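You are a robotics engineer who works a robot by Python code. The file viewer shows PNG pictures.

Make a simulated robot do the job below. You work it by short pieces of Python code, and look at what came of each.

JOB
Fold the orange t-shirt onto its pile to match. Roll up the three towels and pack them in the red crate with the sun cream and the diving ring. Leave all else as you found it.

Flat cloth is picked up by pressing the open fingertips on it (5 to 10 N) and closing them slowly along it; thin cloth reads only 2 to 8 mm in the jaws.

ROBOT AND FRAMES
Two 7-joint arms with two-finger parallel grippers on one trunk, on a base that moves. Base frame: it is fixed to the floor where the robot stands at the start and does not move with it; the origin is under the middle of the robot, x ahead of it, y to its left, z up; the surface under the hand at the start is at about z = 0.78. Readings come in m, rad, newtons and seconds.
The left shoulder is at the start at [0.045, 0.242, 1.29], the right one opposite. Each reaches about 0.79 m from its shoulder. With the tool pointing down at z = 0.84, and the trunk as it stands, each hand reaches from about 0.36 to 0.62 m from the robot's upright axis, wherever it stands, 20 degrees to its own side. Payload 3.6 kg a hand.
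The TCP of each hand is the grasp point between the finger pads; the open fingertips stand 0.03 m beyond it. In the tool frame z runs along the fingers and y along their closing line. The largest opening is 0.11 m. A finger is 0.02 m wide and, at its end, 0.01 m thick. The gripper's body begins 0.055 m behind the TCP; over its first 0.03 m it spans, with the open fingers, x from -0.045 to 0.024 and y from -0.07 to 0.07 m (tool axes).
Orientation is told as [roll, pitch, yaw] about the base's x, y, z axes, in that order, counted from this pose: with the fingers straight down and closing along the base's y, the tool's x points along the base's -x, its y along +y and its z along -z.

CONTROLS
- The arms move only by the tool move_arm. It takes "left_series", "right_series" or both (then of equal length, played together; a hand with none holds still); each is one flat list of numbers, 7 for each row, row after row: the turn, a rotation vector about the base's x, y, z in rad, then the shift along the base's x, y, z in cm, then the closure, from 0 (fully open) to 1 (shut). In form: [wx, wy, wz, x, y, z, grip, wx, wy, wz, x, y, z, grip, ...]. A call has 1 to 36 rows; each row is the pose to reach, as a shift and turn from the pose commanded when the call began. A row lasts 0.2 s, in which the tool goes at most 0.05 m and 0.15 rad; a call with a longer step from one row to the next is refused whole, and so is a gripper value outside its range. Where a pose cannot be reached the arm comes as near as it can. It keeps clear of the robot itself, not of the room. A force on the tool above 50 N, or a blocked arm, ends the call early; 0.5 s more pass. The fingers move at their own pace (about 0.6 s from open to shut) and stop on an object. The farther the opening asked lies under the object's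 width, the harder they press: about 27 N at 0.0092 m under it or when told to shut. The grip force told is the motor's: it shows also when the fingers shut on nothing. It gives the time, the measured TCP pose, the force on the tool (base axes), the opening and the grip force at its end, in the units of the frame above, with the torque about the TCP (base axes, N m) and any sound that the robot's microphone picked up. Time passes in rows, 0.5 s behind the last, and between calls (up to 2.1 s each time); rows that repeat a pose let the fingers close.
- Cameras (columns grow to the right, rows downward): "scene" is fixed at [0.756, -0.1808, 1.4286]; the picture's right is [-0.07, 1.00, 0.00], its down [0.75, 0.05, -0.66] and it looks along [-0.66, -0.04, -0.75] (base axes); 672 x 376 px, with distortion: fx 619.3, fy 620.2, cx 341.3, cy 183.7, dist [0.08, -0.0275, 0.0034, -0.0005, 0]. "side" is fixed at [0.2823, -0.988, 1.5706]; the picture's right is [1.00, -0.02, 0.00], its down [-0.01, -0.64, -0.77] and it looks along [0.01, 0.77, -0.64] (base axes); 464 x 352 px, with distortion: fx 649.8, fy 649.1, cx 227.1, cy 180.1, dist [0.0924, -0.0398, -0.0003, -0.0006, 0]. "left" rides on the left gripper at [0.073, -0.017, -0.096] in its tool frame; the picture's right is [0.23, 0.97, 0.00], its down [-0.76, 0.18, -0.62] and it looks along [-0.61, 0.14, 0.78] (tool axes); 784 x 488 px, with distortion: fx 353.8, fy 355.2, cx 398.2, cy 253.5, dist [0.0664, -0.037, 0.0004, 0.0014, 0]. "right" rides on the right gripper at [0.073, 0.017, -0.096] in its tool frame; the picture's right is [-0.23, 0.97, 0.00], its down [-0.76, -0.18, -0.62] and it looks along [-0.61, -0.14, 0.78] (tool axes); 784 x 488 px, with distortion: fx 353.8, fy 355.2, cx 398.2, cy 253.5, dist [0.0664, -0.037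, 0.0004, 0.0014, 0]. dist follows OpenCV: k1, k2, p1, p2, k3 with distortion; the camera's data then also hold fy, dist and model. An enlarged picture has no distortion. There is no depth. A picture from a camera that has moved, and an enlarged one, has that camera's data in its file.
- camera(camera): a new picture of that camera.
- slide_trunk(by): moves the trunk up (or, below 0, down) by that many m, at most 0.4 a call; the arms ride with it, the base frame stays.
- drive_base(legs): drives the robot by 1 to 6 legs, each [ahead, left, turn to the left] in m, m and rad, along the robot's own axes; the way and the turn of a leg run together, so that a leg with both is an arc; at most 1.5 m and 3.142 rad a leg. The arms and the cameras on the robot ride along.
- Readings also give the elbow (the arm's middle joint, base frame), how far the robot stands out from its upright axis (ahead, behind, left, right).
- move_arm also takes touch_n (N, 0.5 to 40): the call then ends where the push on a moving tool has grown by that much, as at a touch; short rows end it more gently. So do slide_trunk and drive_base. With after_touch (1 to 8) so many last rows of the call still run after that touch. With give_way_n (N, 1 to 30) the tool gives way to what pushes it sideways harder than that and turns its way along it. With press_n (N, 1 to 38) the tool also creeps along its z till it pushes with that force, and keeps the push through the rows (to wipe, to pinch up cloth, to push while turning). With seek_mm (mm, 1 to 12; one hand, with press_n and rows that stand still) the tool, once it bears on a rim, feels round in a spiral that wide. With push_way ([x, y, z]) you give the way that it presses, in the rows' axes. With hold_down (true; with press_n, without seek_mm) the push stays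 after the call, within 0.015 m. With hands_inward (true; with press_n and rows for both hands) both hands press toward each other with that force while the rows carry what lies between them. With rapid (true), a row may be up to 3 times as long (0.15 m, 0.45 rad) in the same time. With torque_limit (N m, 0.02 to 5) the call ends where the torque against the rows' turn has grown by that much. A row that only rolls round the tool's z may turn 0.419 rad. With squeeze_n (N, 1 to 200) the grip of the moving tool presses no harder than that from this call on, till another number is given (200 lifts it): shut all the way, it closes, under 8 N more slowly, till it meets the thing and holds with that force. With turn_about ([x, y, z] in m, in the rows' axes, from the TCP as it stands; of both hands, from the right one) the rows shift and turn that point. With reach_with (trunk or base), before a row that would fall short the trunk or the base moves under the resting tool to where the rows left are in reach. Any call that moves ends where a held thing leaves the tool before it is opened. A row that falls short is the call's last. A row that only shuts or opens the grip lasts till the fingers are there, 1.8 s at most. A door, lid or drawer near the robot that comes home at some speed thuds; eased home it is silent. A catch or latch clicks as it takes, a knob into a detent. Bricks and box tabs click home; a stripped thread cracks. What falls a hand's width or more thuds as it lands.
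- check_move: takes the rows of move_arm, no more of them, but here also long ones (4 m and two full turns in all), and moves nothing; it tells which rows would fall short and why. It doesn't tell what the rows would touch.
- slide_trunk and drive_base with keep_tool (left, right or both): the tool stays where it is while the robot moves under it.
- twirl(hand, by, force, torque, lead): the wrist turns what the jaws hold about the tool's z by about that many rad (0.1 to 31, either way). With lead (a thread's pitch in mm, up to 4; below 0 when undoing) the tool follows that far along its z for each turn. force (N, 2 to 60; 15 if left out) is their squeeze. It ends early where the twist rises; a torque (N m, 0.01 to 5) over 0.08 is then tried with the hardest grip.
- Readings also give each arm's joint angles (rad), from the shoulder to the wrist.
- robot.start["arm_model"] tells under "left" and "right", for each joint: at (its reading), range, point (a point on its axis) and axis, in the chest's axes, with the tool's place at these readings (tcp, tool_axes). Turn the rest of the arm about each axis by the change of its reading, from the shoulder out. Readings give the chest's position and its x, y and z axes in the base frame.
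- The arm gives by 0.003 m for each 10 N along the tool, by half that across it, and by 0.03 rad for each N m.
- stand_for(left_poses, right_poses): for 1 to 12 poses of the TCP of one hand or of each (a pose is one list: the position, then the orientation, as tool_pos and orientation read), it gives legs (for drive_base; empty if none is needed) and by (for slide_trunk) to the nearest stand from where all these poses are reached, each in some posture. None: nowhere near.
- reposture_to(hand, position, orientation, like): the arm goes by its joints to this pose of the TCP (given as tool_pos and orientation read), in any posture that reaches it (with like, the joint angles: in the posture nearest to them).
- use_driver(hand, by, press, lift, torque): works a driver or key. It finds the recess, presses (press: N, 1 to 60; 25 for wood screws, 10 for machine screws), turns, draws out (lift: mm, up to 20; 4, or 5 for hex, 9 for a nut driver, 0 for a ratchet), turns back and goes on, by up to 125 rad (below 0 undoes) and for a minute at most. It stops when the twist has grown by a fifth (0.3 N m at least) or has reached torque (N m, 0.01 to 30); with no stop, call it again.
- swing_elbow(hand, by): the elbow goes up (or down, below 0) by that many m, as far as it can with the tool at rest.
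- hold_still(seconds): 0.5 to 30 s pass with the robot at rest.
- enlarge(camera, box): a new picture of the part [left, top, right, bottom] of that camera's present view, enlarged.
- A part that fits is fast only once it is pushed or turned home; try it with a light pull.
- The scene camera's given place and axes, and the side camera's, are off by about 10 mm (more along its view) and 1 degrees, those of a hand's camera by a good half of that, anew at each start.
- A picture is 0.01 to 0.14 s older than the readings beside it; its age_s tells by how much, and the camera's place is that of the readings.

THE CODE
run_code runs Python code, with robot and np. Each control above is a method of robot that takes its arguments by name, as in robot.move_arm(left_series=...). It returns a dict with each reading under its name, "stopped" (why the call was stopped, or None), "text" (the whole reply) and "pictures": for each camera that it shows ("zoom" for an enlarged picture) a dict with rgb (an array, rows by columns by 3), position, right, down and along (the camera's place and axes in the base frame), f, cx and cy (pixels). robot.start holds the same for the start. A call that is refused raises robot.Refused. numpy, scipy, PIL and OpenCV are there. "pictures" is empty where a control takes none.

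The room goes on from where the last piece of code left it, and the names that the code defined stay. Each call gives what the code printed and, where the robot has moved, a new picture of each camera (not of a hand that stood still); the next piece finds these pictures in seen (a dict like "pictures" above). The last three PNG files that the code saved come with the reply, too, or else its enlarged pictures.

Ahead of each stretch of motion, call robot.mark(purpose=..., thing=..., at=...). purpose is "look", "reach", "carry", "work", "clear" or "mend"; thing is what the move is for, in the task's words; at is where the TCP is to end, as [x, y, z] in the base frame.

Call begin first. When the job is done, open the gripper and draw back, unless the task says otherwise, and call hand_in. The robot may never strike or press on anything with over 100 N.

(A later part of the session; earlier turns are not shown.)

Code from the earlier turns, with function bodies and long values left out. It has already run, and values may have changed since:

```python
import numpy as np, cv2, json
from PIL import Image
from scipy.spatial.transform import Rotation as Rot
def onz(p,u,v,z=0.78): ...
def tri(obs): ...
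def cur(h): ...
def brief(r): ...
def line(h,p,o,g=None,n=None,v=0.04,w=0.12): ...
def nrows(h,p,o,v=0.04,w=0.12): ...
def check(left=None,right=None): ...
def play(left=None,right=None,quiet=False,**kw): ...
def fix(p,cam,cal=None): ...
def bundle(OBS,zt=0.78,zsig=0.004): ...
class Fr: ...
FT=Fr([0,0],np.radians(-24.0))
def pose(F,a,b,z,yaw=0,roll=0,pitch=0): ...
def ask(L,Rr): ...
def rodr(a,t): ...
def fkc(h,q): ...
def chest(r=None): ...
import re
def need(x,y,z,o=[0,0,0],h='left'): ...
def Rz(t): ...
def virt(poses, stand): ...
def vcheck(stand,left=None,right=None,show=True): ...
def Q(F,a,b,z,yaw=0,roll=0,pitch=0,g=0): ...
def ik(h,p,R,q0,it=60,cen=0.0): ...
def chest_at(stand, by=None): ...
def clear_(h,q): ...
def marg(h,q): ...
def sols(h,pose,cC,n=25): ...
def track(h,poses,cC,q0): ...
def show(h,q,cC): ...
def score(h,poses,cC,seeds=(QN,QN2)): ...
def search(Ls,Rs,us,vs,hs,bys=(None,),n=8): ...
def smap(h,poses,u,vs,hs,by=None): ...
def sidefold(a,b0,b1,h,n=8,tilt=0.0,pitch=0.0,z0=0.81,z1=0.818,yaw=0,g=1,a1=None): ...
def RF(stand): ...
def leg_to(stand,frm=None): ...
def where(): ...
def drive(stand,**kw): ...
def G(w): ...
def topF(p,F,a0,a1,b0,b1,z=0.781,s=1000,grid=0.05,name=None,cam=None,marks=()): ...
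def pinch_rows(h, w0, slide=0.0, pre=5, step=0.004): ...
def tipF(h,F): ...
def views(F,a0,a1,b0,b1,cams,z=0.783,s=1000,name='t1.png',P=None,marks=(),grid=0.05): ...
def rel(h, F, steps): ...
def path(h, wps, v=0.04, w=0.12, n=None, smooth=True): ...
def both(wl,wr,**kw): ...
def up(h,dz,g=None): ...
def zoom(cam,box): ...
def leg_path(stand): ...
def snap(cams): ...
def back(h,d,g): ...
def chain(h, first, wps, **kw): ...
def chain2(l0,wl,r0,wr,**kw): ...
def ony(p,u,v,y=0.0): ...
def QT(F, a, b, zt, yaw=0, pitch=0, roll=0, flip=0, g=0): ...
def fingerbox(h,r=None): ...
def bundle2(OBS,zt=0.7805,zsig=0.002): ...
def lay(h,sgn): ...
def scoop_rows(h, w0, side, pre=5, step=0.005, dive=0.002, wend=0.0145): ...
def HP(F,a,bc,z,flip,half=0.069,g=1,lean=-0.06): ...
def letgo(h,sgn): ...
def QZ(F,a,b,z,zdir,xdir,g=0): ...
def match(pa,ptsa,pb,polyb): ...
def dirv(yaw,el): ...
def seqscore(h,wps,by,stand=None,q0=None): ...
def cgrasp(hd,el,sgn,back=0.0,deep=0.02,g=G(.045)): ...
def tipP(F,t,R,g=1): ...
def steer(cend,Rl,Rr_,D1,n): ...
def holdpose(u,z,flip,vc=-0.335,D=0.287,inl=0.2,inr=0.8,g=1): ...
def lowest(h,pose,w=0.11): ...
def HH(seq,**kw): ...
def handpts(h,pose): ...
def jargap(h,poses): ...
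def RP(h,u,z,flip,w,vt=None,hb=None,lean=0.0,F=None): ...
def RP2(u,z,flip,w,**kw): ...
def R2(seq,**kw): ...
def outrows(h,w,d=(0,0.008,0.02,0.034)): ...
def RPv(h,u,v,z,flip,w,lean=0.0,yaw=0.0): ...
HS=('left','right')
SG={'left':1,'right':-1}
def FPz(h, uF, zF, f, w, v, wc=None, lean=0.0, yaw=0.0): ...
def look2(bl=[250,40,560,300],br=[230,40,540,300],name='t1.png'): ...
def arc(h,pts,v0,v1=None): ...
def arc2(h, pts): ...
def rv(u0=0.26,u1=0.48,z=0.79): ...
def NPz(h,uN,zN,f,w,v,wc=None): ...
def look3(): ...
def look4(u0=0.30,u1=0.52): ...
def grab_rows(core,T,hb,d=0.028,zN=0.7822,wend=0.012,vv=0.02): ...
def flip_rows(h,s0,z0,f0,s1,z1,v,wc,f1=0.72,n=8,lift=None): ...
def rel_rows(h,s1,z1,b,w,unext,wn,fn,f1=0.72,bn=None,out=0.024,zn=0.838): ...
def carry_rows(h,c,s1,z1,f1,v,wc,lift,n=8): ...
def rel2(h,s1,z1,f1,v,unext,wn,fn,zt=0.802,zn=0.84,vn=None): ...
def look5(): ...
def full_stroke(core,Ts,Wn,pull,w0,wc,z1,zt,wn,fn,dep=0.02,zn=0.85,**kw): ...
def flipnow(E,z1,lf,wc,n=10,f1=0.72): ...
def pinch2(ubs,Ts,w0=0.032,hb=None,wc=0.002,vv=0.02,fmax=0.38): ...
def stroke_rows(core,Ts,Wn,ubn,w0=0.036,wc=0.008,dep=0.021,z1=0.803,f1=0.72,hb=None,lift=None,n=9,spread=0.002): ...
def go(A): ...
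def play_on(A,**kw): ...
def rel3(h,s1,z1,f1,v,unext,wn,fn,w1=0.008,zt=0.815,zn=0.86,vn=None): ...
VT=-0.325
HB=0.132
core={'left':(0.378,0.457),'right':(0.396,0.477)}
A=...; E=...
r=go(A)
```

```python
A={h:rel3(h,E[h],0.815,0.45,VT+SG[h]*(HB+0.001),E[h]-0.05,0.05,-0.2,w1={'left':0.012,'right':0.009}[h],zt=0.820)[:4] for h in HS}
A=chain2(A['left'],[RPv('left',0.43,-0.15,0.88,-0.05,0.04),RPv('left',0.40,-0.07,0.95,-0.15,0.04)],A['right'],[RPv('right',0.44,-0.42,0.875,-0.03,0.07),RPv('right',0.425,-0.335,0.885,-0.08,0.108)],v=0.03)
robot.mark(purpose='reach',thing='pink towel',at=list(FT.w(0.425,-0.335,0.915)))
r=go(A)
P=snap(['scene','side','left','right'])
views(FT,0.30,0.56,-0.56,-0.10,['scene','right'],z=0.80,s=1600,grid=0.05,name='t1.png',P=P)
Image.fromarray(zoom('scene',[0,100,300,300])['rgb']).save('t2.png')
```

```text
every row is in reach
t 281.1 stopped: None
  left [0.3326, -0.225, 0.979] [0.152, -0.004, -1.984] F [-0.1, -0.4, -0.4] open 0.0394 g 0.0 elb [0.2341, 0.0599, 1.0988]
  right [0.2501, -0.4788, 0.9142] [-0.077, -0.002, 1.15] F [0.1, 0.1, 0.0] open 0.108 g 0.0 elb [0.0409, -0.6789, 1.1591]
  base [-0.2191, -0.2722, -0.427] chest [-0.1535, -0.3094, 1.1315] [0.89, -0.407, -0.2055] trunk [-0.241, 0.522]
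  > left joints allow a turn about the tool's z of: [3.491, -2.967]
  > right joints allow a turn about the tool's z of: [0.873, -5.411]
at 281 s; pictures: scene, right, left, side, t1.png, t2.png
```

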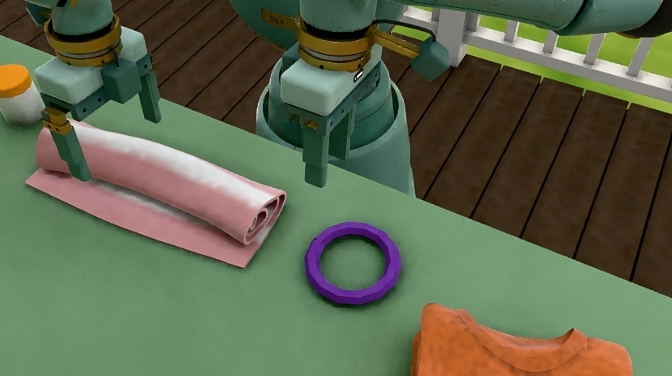

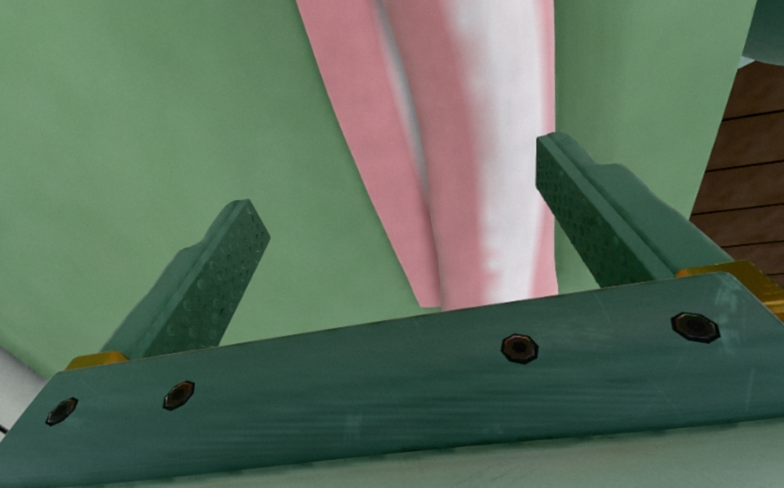

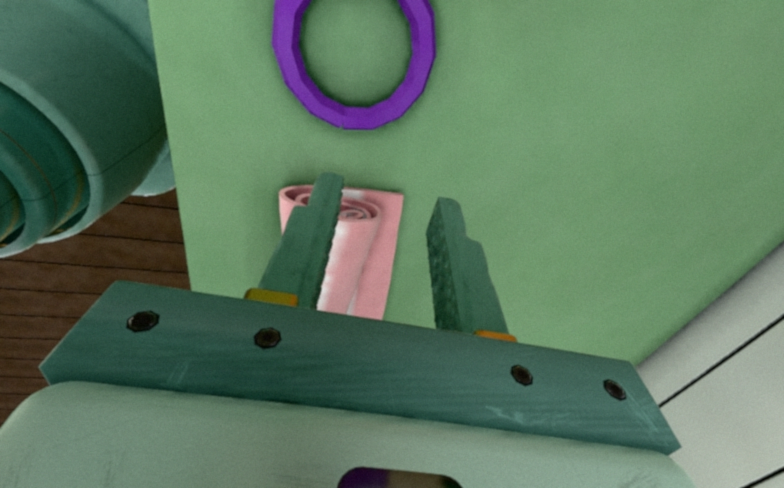

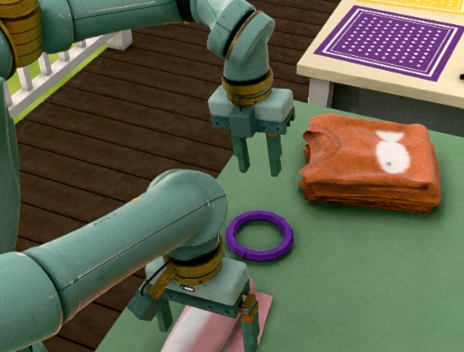

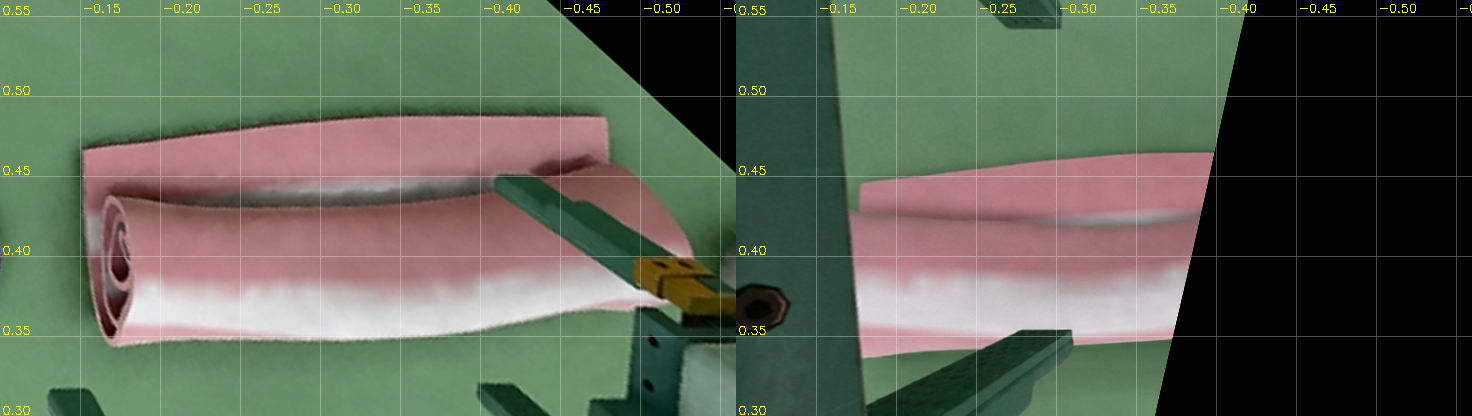

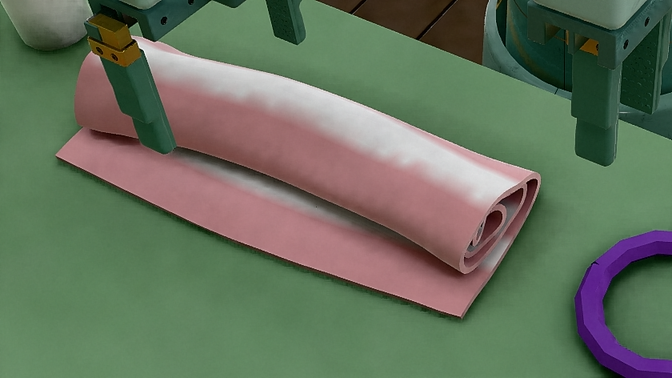

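```python
vm=-0.327;uc=0.381
Rr=path('right',[RPv('right',uc,vm,0.84,-0.12,0.106),RPv('right',uc,vm,0.7935,-0.12,0.104)],v=0.025)
Rr+=[RPv('right',uc,vm,z,f,w) for z,f,w in[(0.793,-0.12,0.088),(0.793,-0.11,0.07),(0.794,-0.09,0.052),(0.797,-0.05,0.038),(0.801,0.0,0.036),(0.812,0.1,0.036)]]
Rr+=[RPv('right',uc+du,vm,z,f,0.036) for du,z,f in[(0.01,0.83,0.2),(0.02,0.852,0.28),(0.03,0.875,0.33)]]
robot.mark(purpose='reach',thing='pink towel',at=list(FT.w(uc,vm,0.823)))
c=check(right=Rr)
if 'every row' in c['text']: r=play(right=Rr)
Image.fromarray(zoom('scene',[0,40,330,290])['rgb']).save('t2.png')
```

```text
every row is in reach
t 285.1 stopped: None
  left [0.3327, -0.2248, 0.9787] [0.152, -0.002, -1.984] F [-0.5, -0.1, 0.2] open 0.0394 g 0.1 elb [0.2341, 0.0599, 1.0988]
  right [0.2515, -0.4689, 0.9033] [0.332, 0.0, 1.154] F [-0.7, 0.0, -1.5] open 0.0368 g 2.1 elb [0.061, -0.635, 1.136]
  base [-0.2191, -0.2722, -0.427] chest [-0.1535, -0.309, 1.1317] [0.8901, -0.407, -0.2053] trunk [-0.241, 0.522]
  > right joints allow a turn about the tool's z of: [1.047, -4.887]
at 285 s; pictures: scene, right, side, t2.png
```

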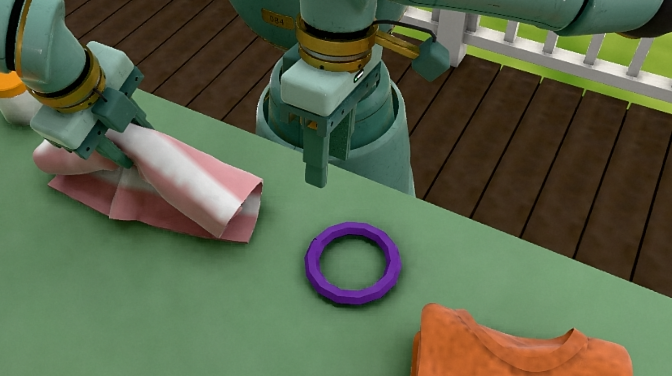

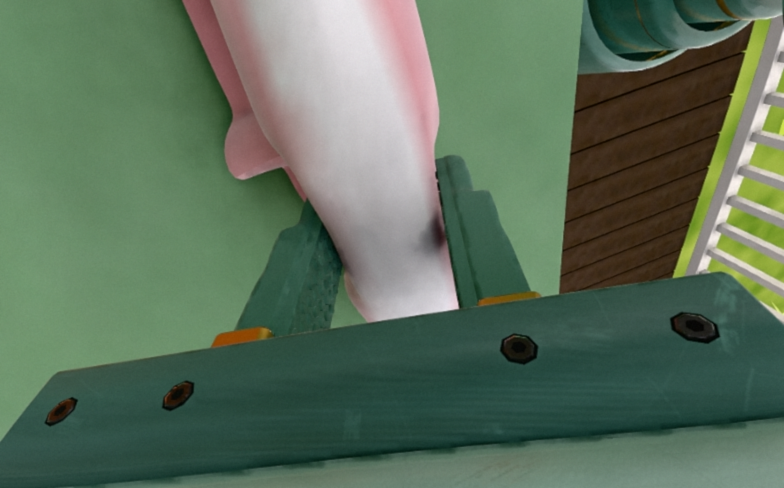

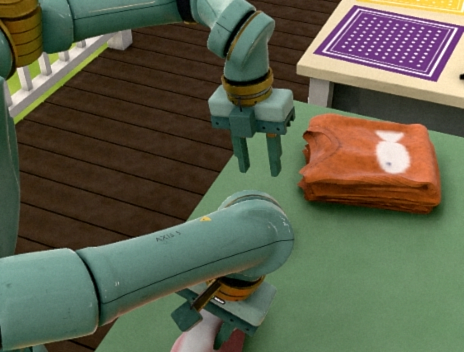

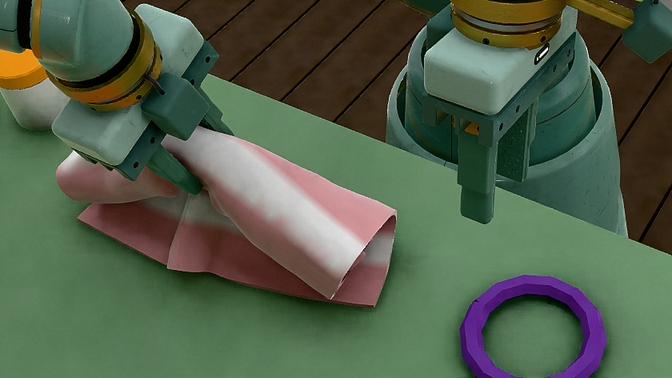

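```python
P=snap(['scene','side','left','right'])
Image.fromarray(zoom('left',[200,120,480,330])['rgb']).save('t1.png')
Image.fromarray(zoom('scene',[150,130,290,260])['rgb']).save('t2.png')
Image.fromarray(P['left']['rgb']).save('t3.png')
```

```text
at 285 s; pictures: t1.png, t2.png, t3.png
```

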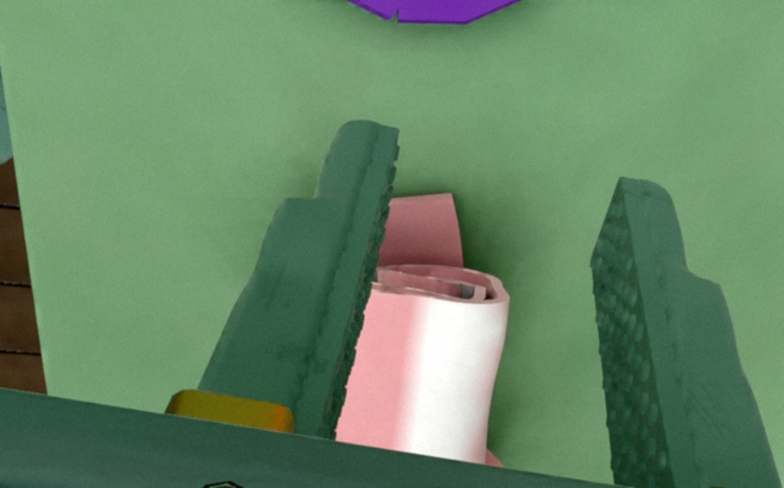

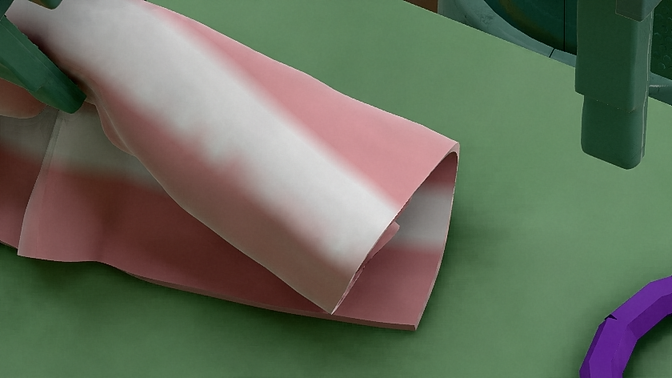

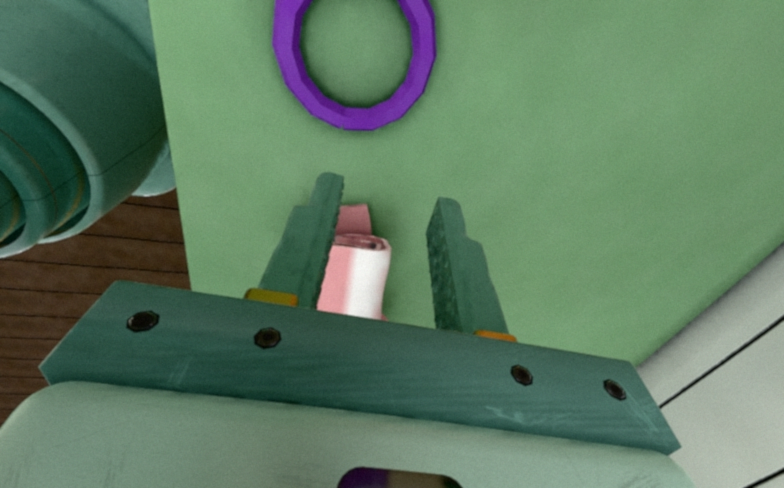

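```python
zl=fix(zoom('left',[200,120,480,330]),'left');zs=fix(zoom('scene',[150,130,290,260]),'scene')
for a,b in [((508,298),(333,313)),((452,194),(415,329))]:
    X,e=tri([(zl,*a),(zs,*b)]);print(np.round(FT.l(X),3),round(X[2],3),e)
print(tipF('right',FT))
```

```text
[ 0.45  -0.197] 0.812 [0.0022, 0.0022]
[ 0.424 -0.177] 0.777 [0.0014, 0.0014]
[ 0.41069748 -0.32608756  0.87493823]
at 285 s; pictures: 596_zoom.png, 597_zoom.png
```

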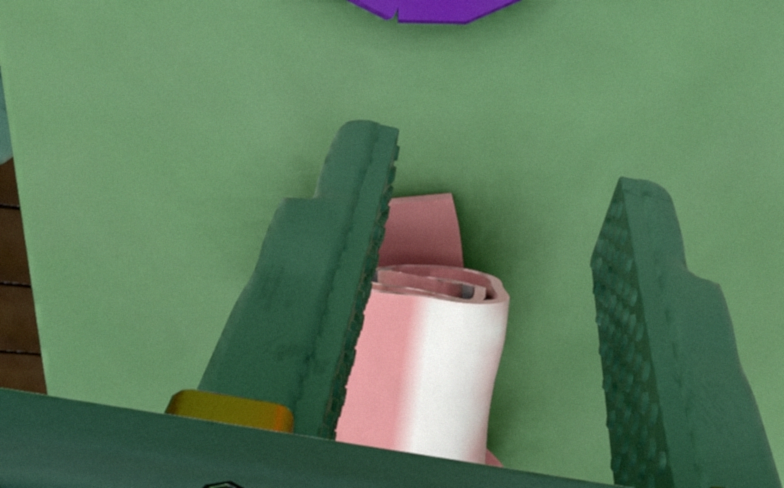

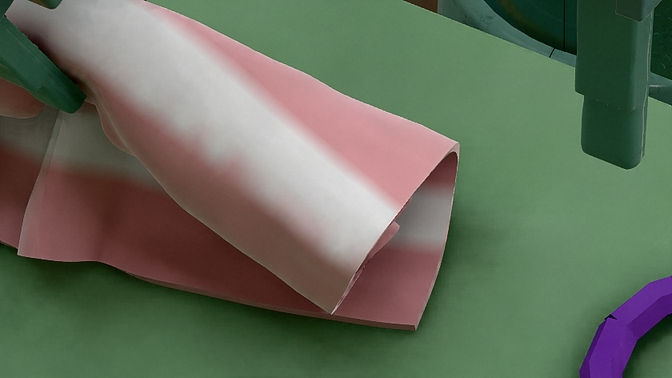

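```python
wr=[RPv('right',0.392,vm,0.845,0.45,0.036),RPv('right',0.372,vm,0.817,0.55,0.036),RPv('right',0.363,vm,0.802,0.58,0.036)]
wl=[RPv('left',0.385,-0.16,0.91,-0.12,0.09,lean=0.1),RPv('left',0.378,-0.208,0.865,-0.12,0.106,lean=0.16)]
A=both(wl,wr,v=0.022)
robot.mark(purpose='mend',thing='pink towel',at=list(FT.w(0.378,vm,0.827)))
r=go(A)
P=snap(['scene','side','left','right'])
views(FT,0.28,0.52,-0.56,-0.10,['scene','left'],z=0.80,s=1600,grid=0.05,name='t1.png',P=P)
Image.fromarray(zoom('scene',[0,60,330,290])['rgb']).save('t2.png')
```

```text
every row is in reach
t 287.5 stopped: None
  left [0.2597, -0.3379, 0.8949] [0.124, -0.157, -2.011] F [-0.3, -0.4, 0.2] open 0.1062 g 0.0 elb [0.2541, -0.015, 1.0369]
  right [0.2138, -0.4539, 0.8282] [0.576, -0.001, 1.152] F [-0.4, -0.1, 0.6] open 0.0366 g 1.5 elb [0.0621, -0.6179, 1.077]
  base [-0.2191, -0.2722, -0.427] chest [-0.1537, -0.3091, 1.1318] [0.8901, -0.4069, -0.2051] trunk [-0.241, 0.522]
  > left joints allow a turn about the tool's z of: [3.665, -2.793]
  > right joints allow a turn about the tool's z of: [1.047, -4.712]
at 287 s; pictures: scene, right, left, side, t1.png, t2.png
```

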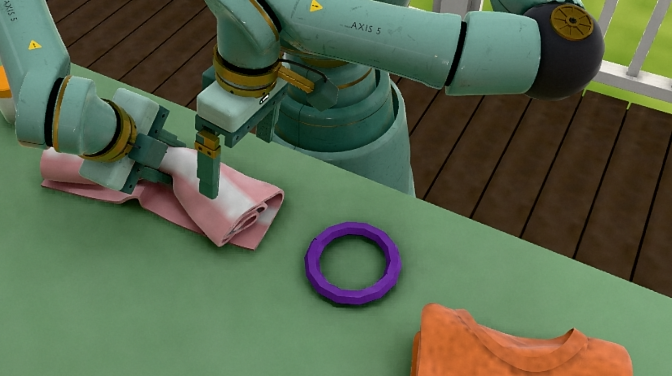

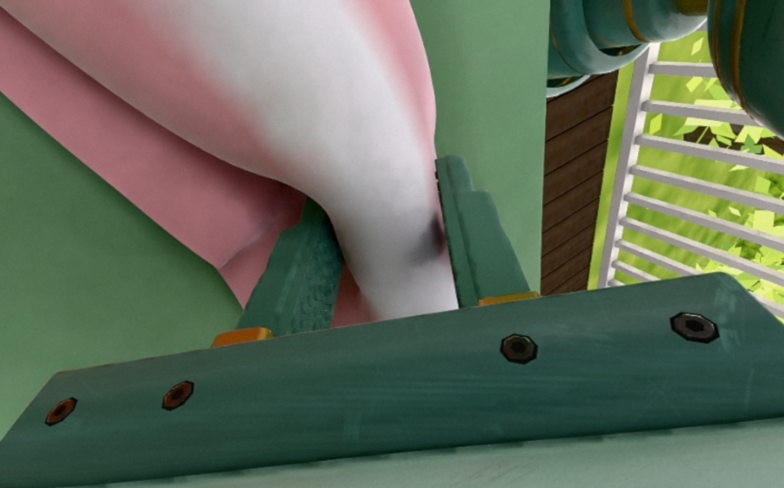

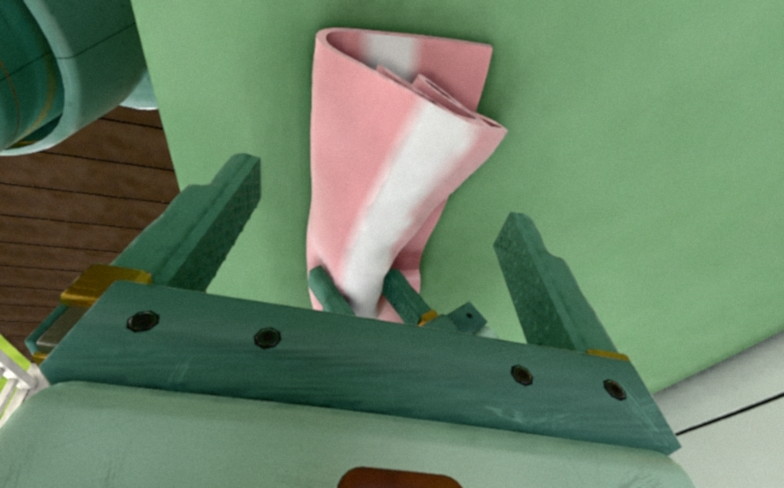

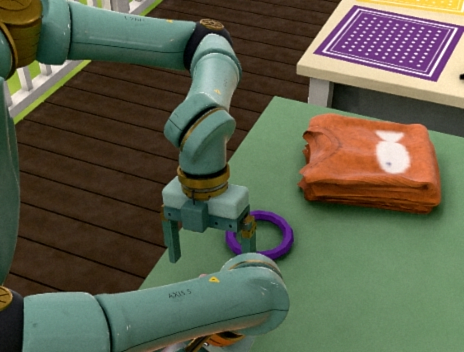

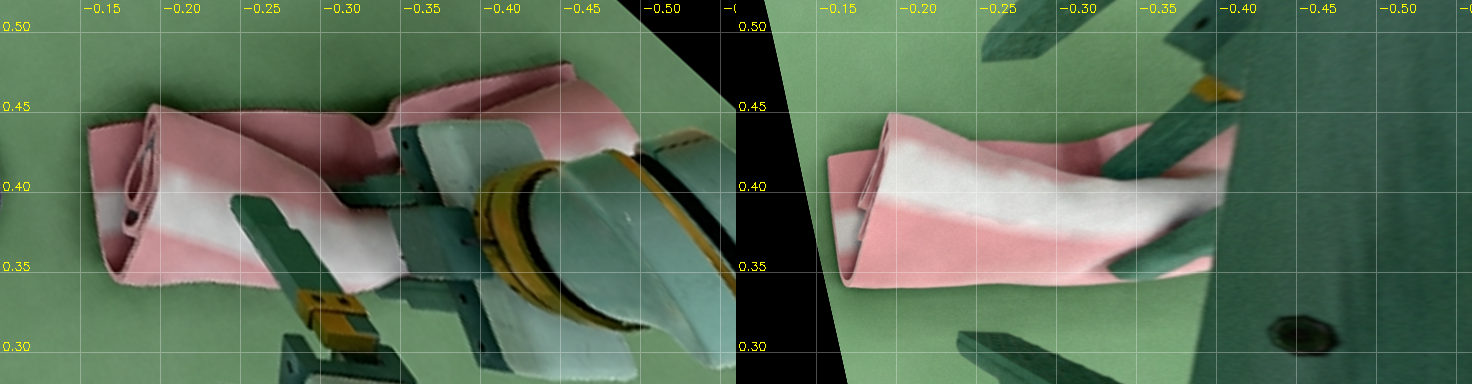

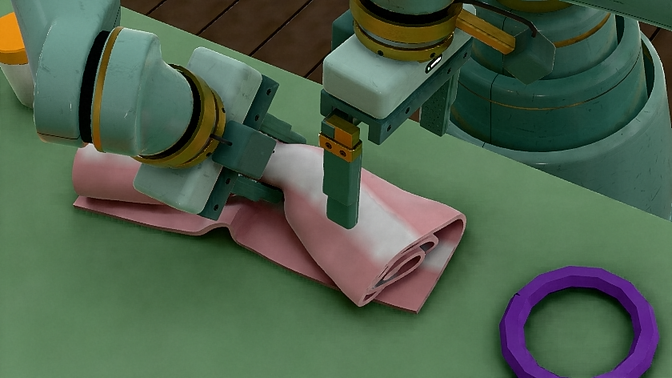

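```python
vl=-0.222
L=path('left',[RPv('left',0.388,vl+0.003,0.835,-0.1,0.11,lean=0.16),RPv('left',0.388,vl,0.792,-0.1,0.11,lean=0.16)],v=0.022)
L+=[RPv('left',u,vl,z,f,w,lean=0.16) for u,z,f,w in[(0.383,0.792,-0.1,0.095),(0.378,0.792,-0.1,0.078),(0.374,0.792,-0.1,0.06),(0.371,0.794,-0.08,0.044),(0.37,0.796,-0.06,0.032),(0.37,0.797,-0.05,0.032)]]
c=check(left=L)
if 'every row' in c['text']:
    r=play(left=L)
    Rr=[NPz('right',u,z,f,w,v) for u,z,f,w,v in[(0.346,0.814,0.47,0.046,vm),(0.344,0.816,0.35,0.06,vm),(0.341,0.822,0.22,0.075,vm),(0.339,0.838,0.1,0.09,vm-0.003)]]
    Rr=chain('right',Rr,[RPv('right',0.39,vm-0.03,0.862,-0.03,0.105,lean=0.05),RPv('right',0.395,-0.42,0.868,-0.1,0.11,lean=0.1)],v=0.03)
    c=check(right=Rr)
    if 'every row' in c['text']: r=play(right=Rr)
P=snap(['scene','side','left','right'])
views(FT,0.28,0.52,-0.56,-0.10,['scene','right'],z=0.80,s=1600,grid=0.05,name='t1.png',P=P)
Image.fromarray(zoom('scene',[0,60,330,290])['rgb']).save('t2.png')
```

```text
every row is in reach
t 289.9 stopped: None
  left [0.2485, -0.3482, 0.8267] [0.052, -0.162, -1.998] F [0.6, -0.7, 1.4] open 0.0334 g 4.1 elb [0.241, -0.027, 0.995]
  right [0.2137, -0.4537, 0.8282] [0.574, 0.0, 1.152] F [-0.7, -0.3, 0.7] open 0.0366 g 1.9 elb [0.0621, -0.6179, 1.077]
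  base [-0.2191, -0.2722, -0.427] chest [-0.1537, -0.309, 1.132] [0.8902, -0.407, -0.2048] trunk [-0.241, 0.522]
  > left joints allow a turn about the tool's z of: [3.316, -2.793]
every row is in reach
t 292.0 stopped: None
  left [0.2485, -0.348, 0.8267] [0.052, -0.162, -1.998] F [0.5, -0.4, 1.5] open 0.0334 g 3.9 elb [0.241, -0.027, 0.995]
  right [0.1861, -0.5459, 0.8974] [-0.101, -0.103, 1.159] F [0.1, 0.1, -0.4] open 0.1101 g 0.1 elb [-0.0261, -0.7671, 1.149]
  base [-0.2191, -0.2722, -0.427] chest [-0.1538, -0.3089, 1.132] [0.8902, -0.407, -0.2048] trunk [-0.241, 0.522]
  > right joints allow a turn about the tool's z of: [1.047, -5.585]
at 292 s; pictures: scene, right, left, side, t1.png, t2.png
```

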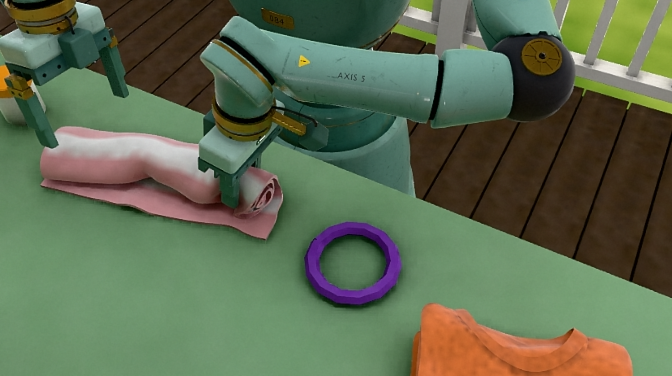

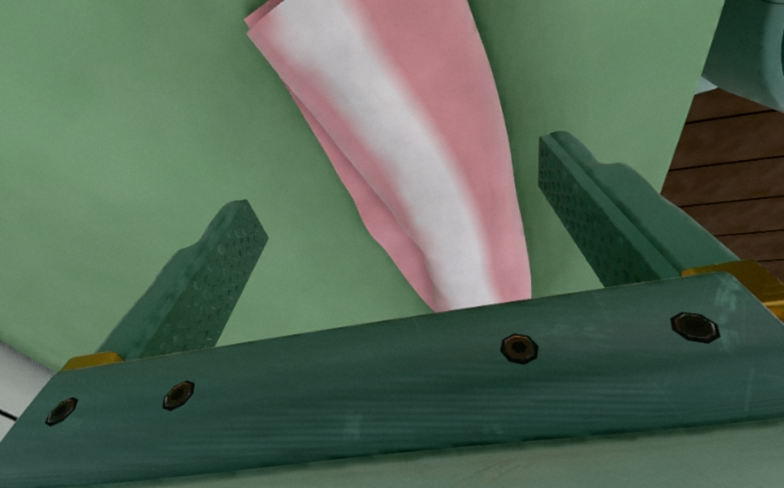

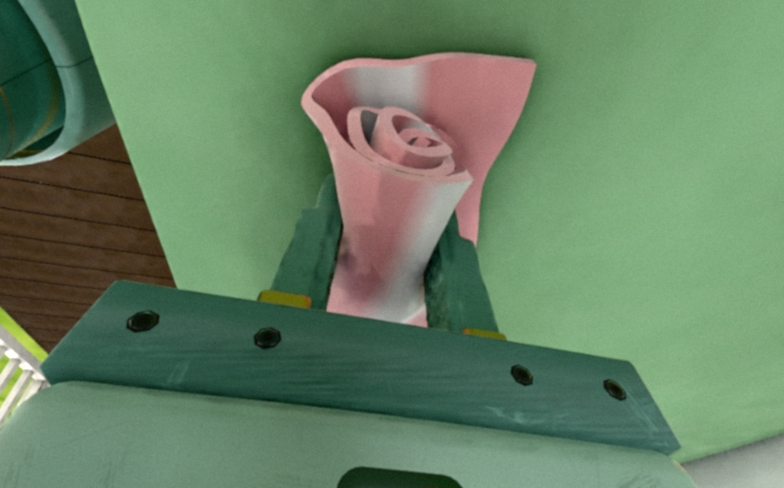

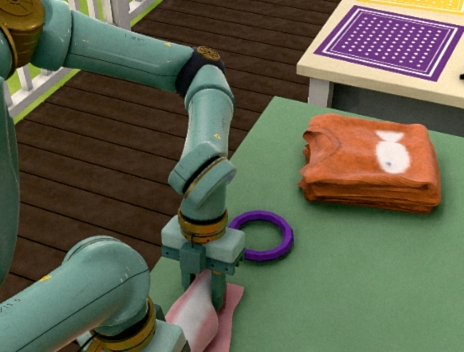

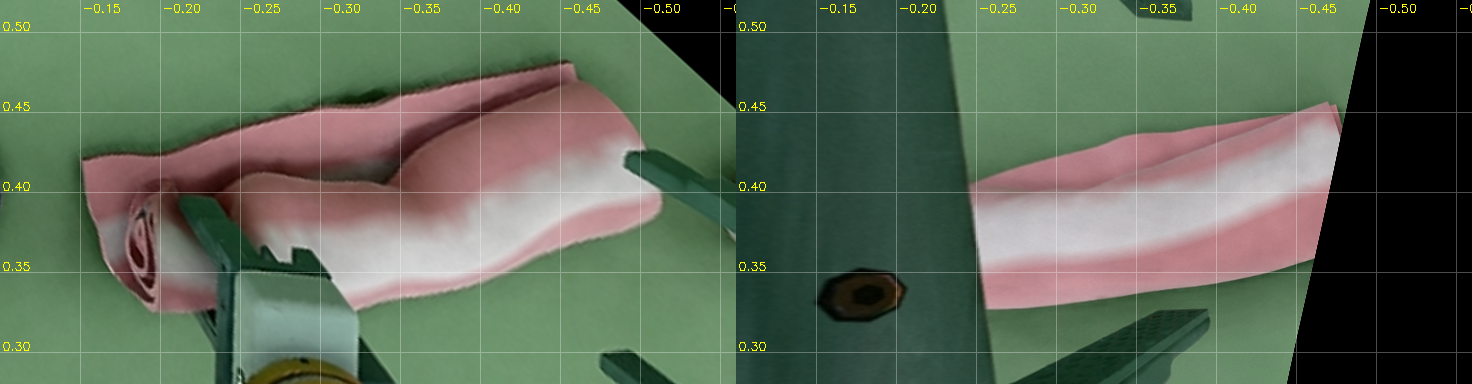

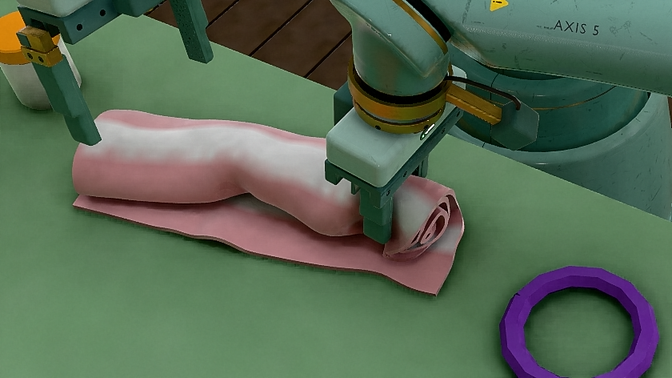

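```python
vr=-0.425
Rr=path('right',[RPv('right',0.393,vr,0.835,-0.1,0.11,lean=0.1),RPv('right',0.393,vr,0.7915,-0.1,0.11,lean=0.1)],v=0.022)
Rr+=[RPv('right',u,vr,z,f,w,lean=0.1) for u,z,f,w in[(0.386,0.7915,-0.1,0.095),(0.380,0.7915,-0.1,0.078),(0.374,0.792,-0.1,0.06),(0.369,0.794,-0.08,0.044),(0.366,0.796,-0.06,0.032),(0.365,0.797,-0.05,0.032)]]
robot.mark(purpose='reach',thing='pink towel',at=list(FT.w(0.365,vr,0.827)))
c=check(right=Rr);print(jargap('right',Rr))
if 'every row' in c['text']:
    r=play(right=Rr)
    wl=[RPv('left',0.378,vl+0.005,0.82,0.1,0.030,lean=0.14),RPv('left',0.40,vl+0.006,0.90,0.3,0.030,lean=0.12)]
    wr=[RPv('right',0.372,vr-0.005,0.82,0.1,0.030,lean=0.1),RPv('right',0.393,vr-0.006,0.90,0.3,0.030,lean=0.1)]
    robot.mark(purpose='carry',thing='pink towel',at=list(FT.w(0.40,-0.325,0.93)))
    r=go(both(wl,wr,v=0.025))
Image.fromarray(zoom('scene',[0,20,330,270])['rgb']).save('t2.png')
```

```text
every row is in reach
0.054
t 294.2 stopped: None
  left [0.2485, -0.3482, 0.8267] [0.052, -0.162, -2.0] F [0.6, -0.2, 1.4] open 0.0333 g 3.8 elb [0.241, -0.027, 0.995]
  right [0.1578, -0.5383, 0.8265] [-0.054, -0.096, 1.162] F [0.5, 0.0, 1.1] open 0.0333 g 5.5 elb [-0.0251, -0.7678, 1.109]
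  base [-0.2191, -0.2722, -0.427] chest [-0.1532, -0.3091, 1.1307] [0.89, -0.4069, -0.206] trunk [-0.241, 0.522]
  > right joints allow a turn about the tool's z of: [0.873, -5.76]
every row is in reach
t 295.7 stopped: None
  left [0.2866, -0.3605, 0.9284] [-0.3, -0.117, -1.957] F [0.0, -2.0, 0.6] open 0.0318 g 4.4 elb [0.274, -0.0821, 1.08]
  right [0.1905, -0.5596, 0.9286] [0.309, -0.1, 1.119] F [-0.9, 1.1, -1.1] open 0.0315 g 3.0 elb [-0.009, -0.75, 1.157]
  base [-0.2191, -0.2722, -0.427] chest [-0.1531, -0.3092, 1.1307] [0.8899, -0.4068, -0.2062] trunk [-0.241, 0.522]
  > left joints allow a turn about the tool's z of: [3.665, -3.491]
  > right joints allow a turn about the tool's z of: [0.873, -5.061]
at 296 s; pictures: scene, right, left, side, t2.png
```

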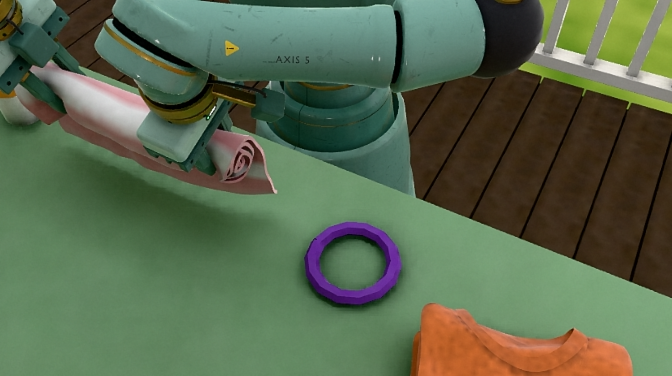

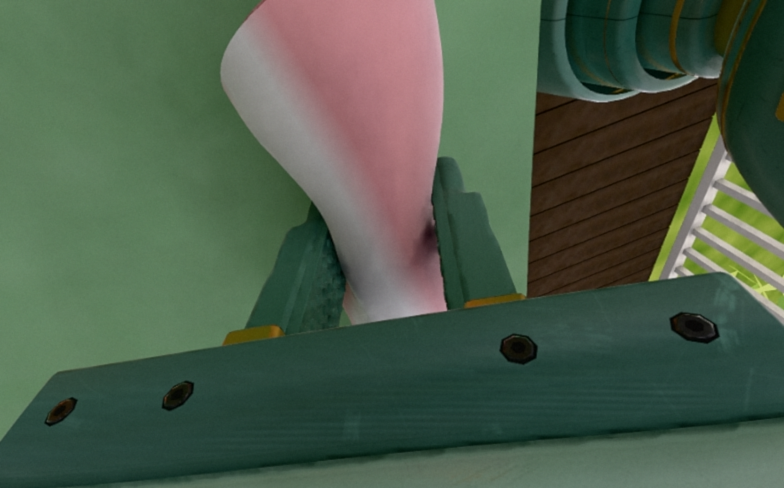

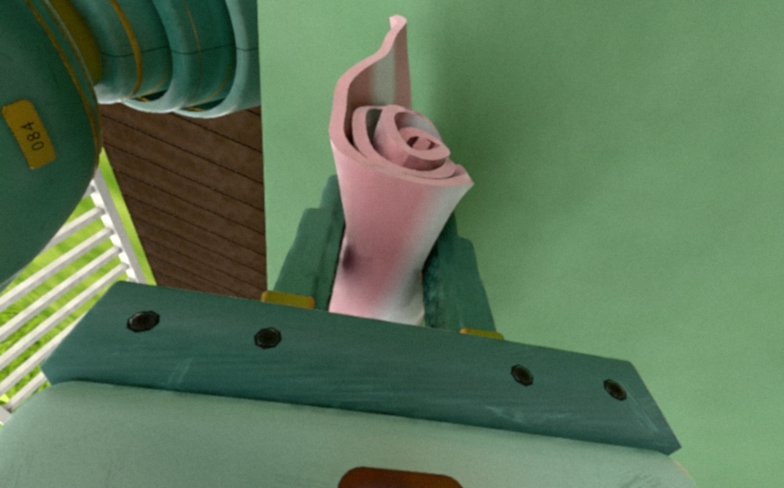

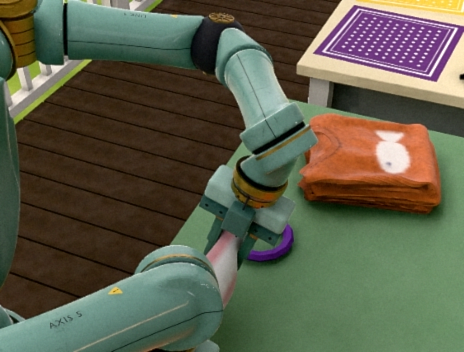

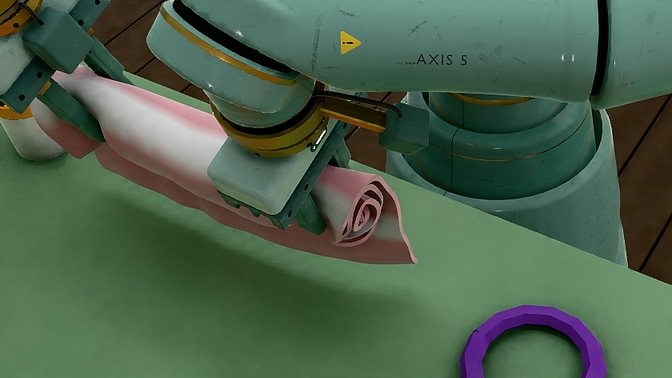

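```python
wl=[RPv('left',0.43,vl+0.006,1.06,0.05,0.030,lean=0.12)]
wr=[RPv('right',0.423,vr-0.006,1.06,0.05,0.030,lean=0.1)]
robot.mark(purpose='carry',thing='pink towel',at=list(FT.w(0.43,-1.09,1.09)))
r=go(both(wl,wr,v=0.04))
if r: r=drive((-0.09,-1.10,0.0))
P=snap(['left','right'])
Image.fromarray(P['left']['rgb']).save('t1.png');Image.fromarray(P['right']['rgb']).save('t2.png')
```

```text
every row is in reach
t 297.2 stopped: None
  left [0.3082, -0.3697, 1.0894] [-0.057, -0.113, -1.977] F [-1.1, -2.0, -0.4] open 0.0318 g 3.9 elb [0.272, -0.085, 1.182]
  right [0.2114, -0.5697, 1.0894] [0.051, -0.098, 1.15] F [0.1, 2.0, -1.1] open 0.0315 g 3.5 elb [-0.0353, -0.7399, 1.2501]
  base [-0.2191, -0.2722, -0.427] chest [-0.1529, -0.3092, 1.1302] [0.8898, -0.4068, -0.2068] trunk [-0.241, 0.522]
  > left joints allow a turn about the tool's z of: [3.665, -3.316]
  > right joints allow a turn about the tool's z of: [1.047, -4.887]
t 301.4 stopped: None
  left [0.0015, -1.0601, 1.0889] [-0.059, -0.114, -1.96] F [-0.8, -2.5, 0.2] open 0.0318 g 4.3 elb [-0.0399, -0.775, 1.182]
  right [-0.0912, -1.2617, 1.0891] [0.052, -0.099, 1.168] F [0.3, 1.5, -1.3] open 0.0315 g 3.3 elb [-0.334, -1.435, 1.25]
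  base [-0.5277, -0.9783, -0.409] chest [-0.4608, -1.0085, 1.1301] [0.8972, -0.39, -0.2073] trunk [-0.24, 0.523]
stand [-0.084 -1.108  0.01 ]
at 301 s; pictures: scene, right, left, side, t1.png, t2.png
```

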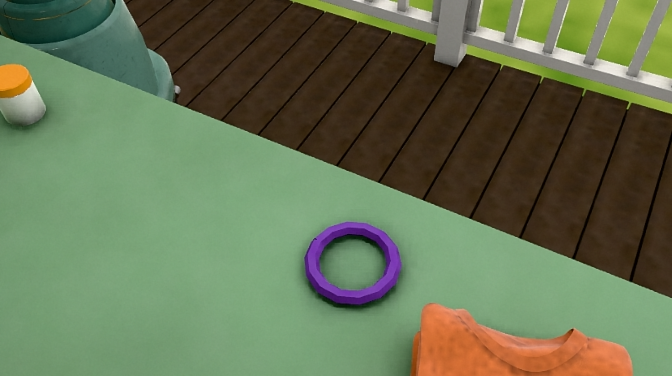

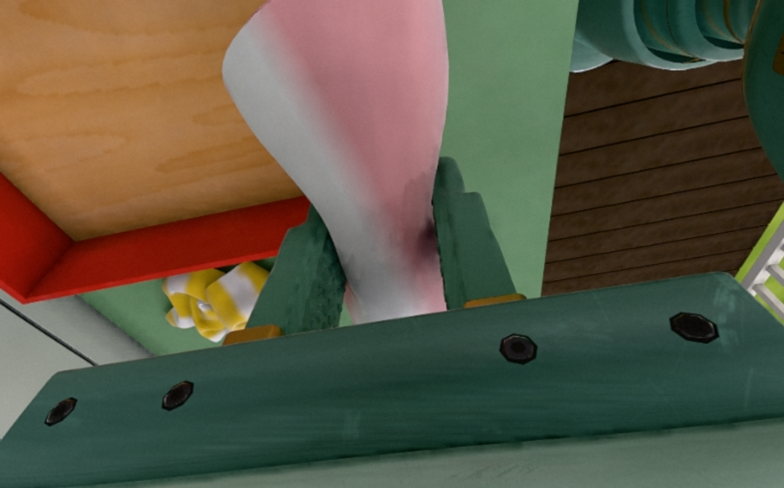

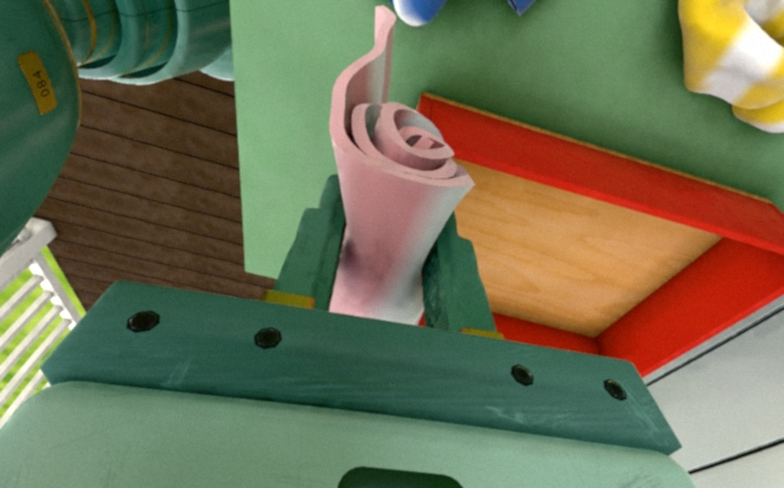

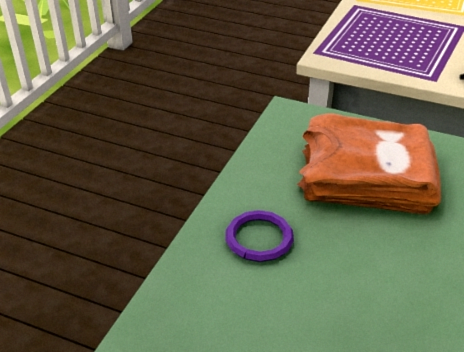

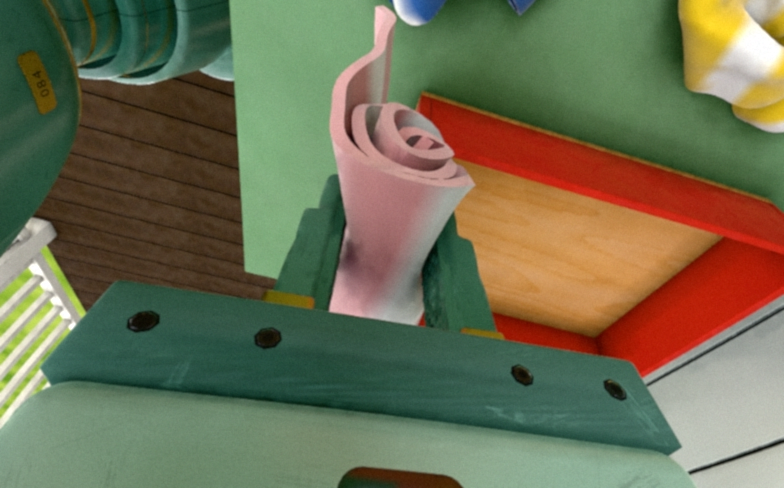

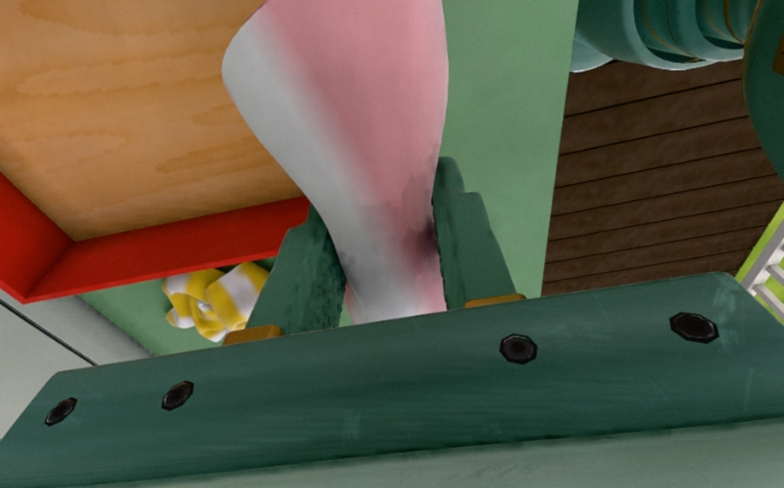

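```python
PC=P
pl=fix(P['left'],'left');pr=fix(P['right'],'right')
def fl(X): return np.round(np.r_[FT.l(X),X[2]],3)
print('outer bottom near-left',fl(onz(pl,424,93,0.78)),'far-left',fl(onz(pl,771,200,0.78)))
print('floor far-right',fl(onz(pl,595,337,0.787)),'floor far-left (right cam)',fl(onz(pr,76,241,0.787)),' far wall foot (left cam)',fl(onz(pl,722,238,0.787)),fl(onz(pr,0,173,0.787)))
print('table corner',fl(onz(pl,245,271,0.78)))
for z in(0.86,0.88,0.90,0.92): print(z,'rim far-left',fl(onz(pr,24,302,z)),'rim left pts L',fl(onz(pl,456,158,z)),fl(onz(pl,722,236,z)),'R',fl(onz(pr,278,257,z)),'far rim L',fl(onz(pl,784,275,z)),fl(onz(pl,645,375,z)))
views(FT,0.22,1.0,-1.65,-0.85,['left','right'],z=0.785,s=900,grid=0.1,name='t1.png',P=P)
```

```text
outer bottom near-left [ 0.453 -1.02   0.78 ] far-left [ 0.896 -1.023  0.78 ]
floor far-right [ 0.881 -1.341  0.787] floor far-left (right cam) [ 0.872 -1.032  0.787]  far wall foot (left cam) [ 0.885 -1.086  0.787] [ 0.874 -1.138  0.787]
table corner [ 0.244 -1.398  0.78 ]
0.86 rim far-left [ 0.919 -1.008  0.86 ] rim left pts L [ 0.496 -1.042  0.86 ] [ 0.798 -1.045  0.86 ] R [ 0.596 -0.998  0.86 ] far rim L [ 0.907 -1.07   0.86 ] [ 0.928 -1.318  0.86 ]
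0.88 rim far-left [ 0.887 -1.024  0.88 ] rim left pts L [ 0.491 -1.031  0.88 ] [ 0.775 -1.035  0.88 ] R [ 0.584 -1.015  0.88 ] far rim L [ 0.877 -1.058  0.88 ] [ 0.897 -1.291  0.88 ]
0.9 rim far-left [ 0.855 -1.041  0.9  ] rim left pts L [ 0.487 -1.021  0.9  ] [ 0.752 -1.024  0.9  ] R [ 0.573 -1.032  0.9  ] far rim L [ 0.847 -1.046  0.9  ] [ 0.866 -1.263  0.9  ]
0.92 rim far-left [ 0.823 -1.057  0.92 ] rim left pts L [ 0.482 -1.011  0.92 ] [ 0.728 -1.014  0.92 ] R [ 0.562 -1.049  0.92 ] far rim L [ 0.817 -1.035  0.92 ] [ 0.835 -1.236  0.92 ]
at 301 s; pictures: t1.png
```

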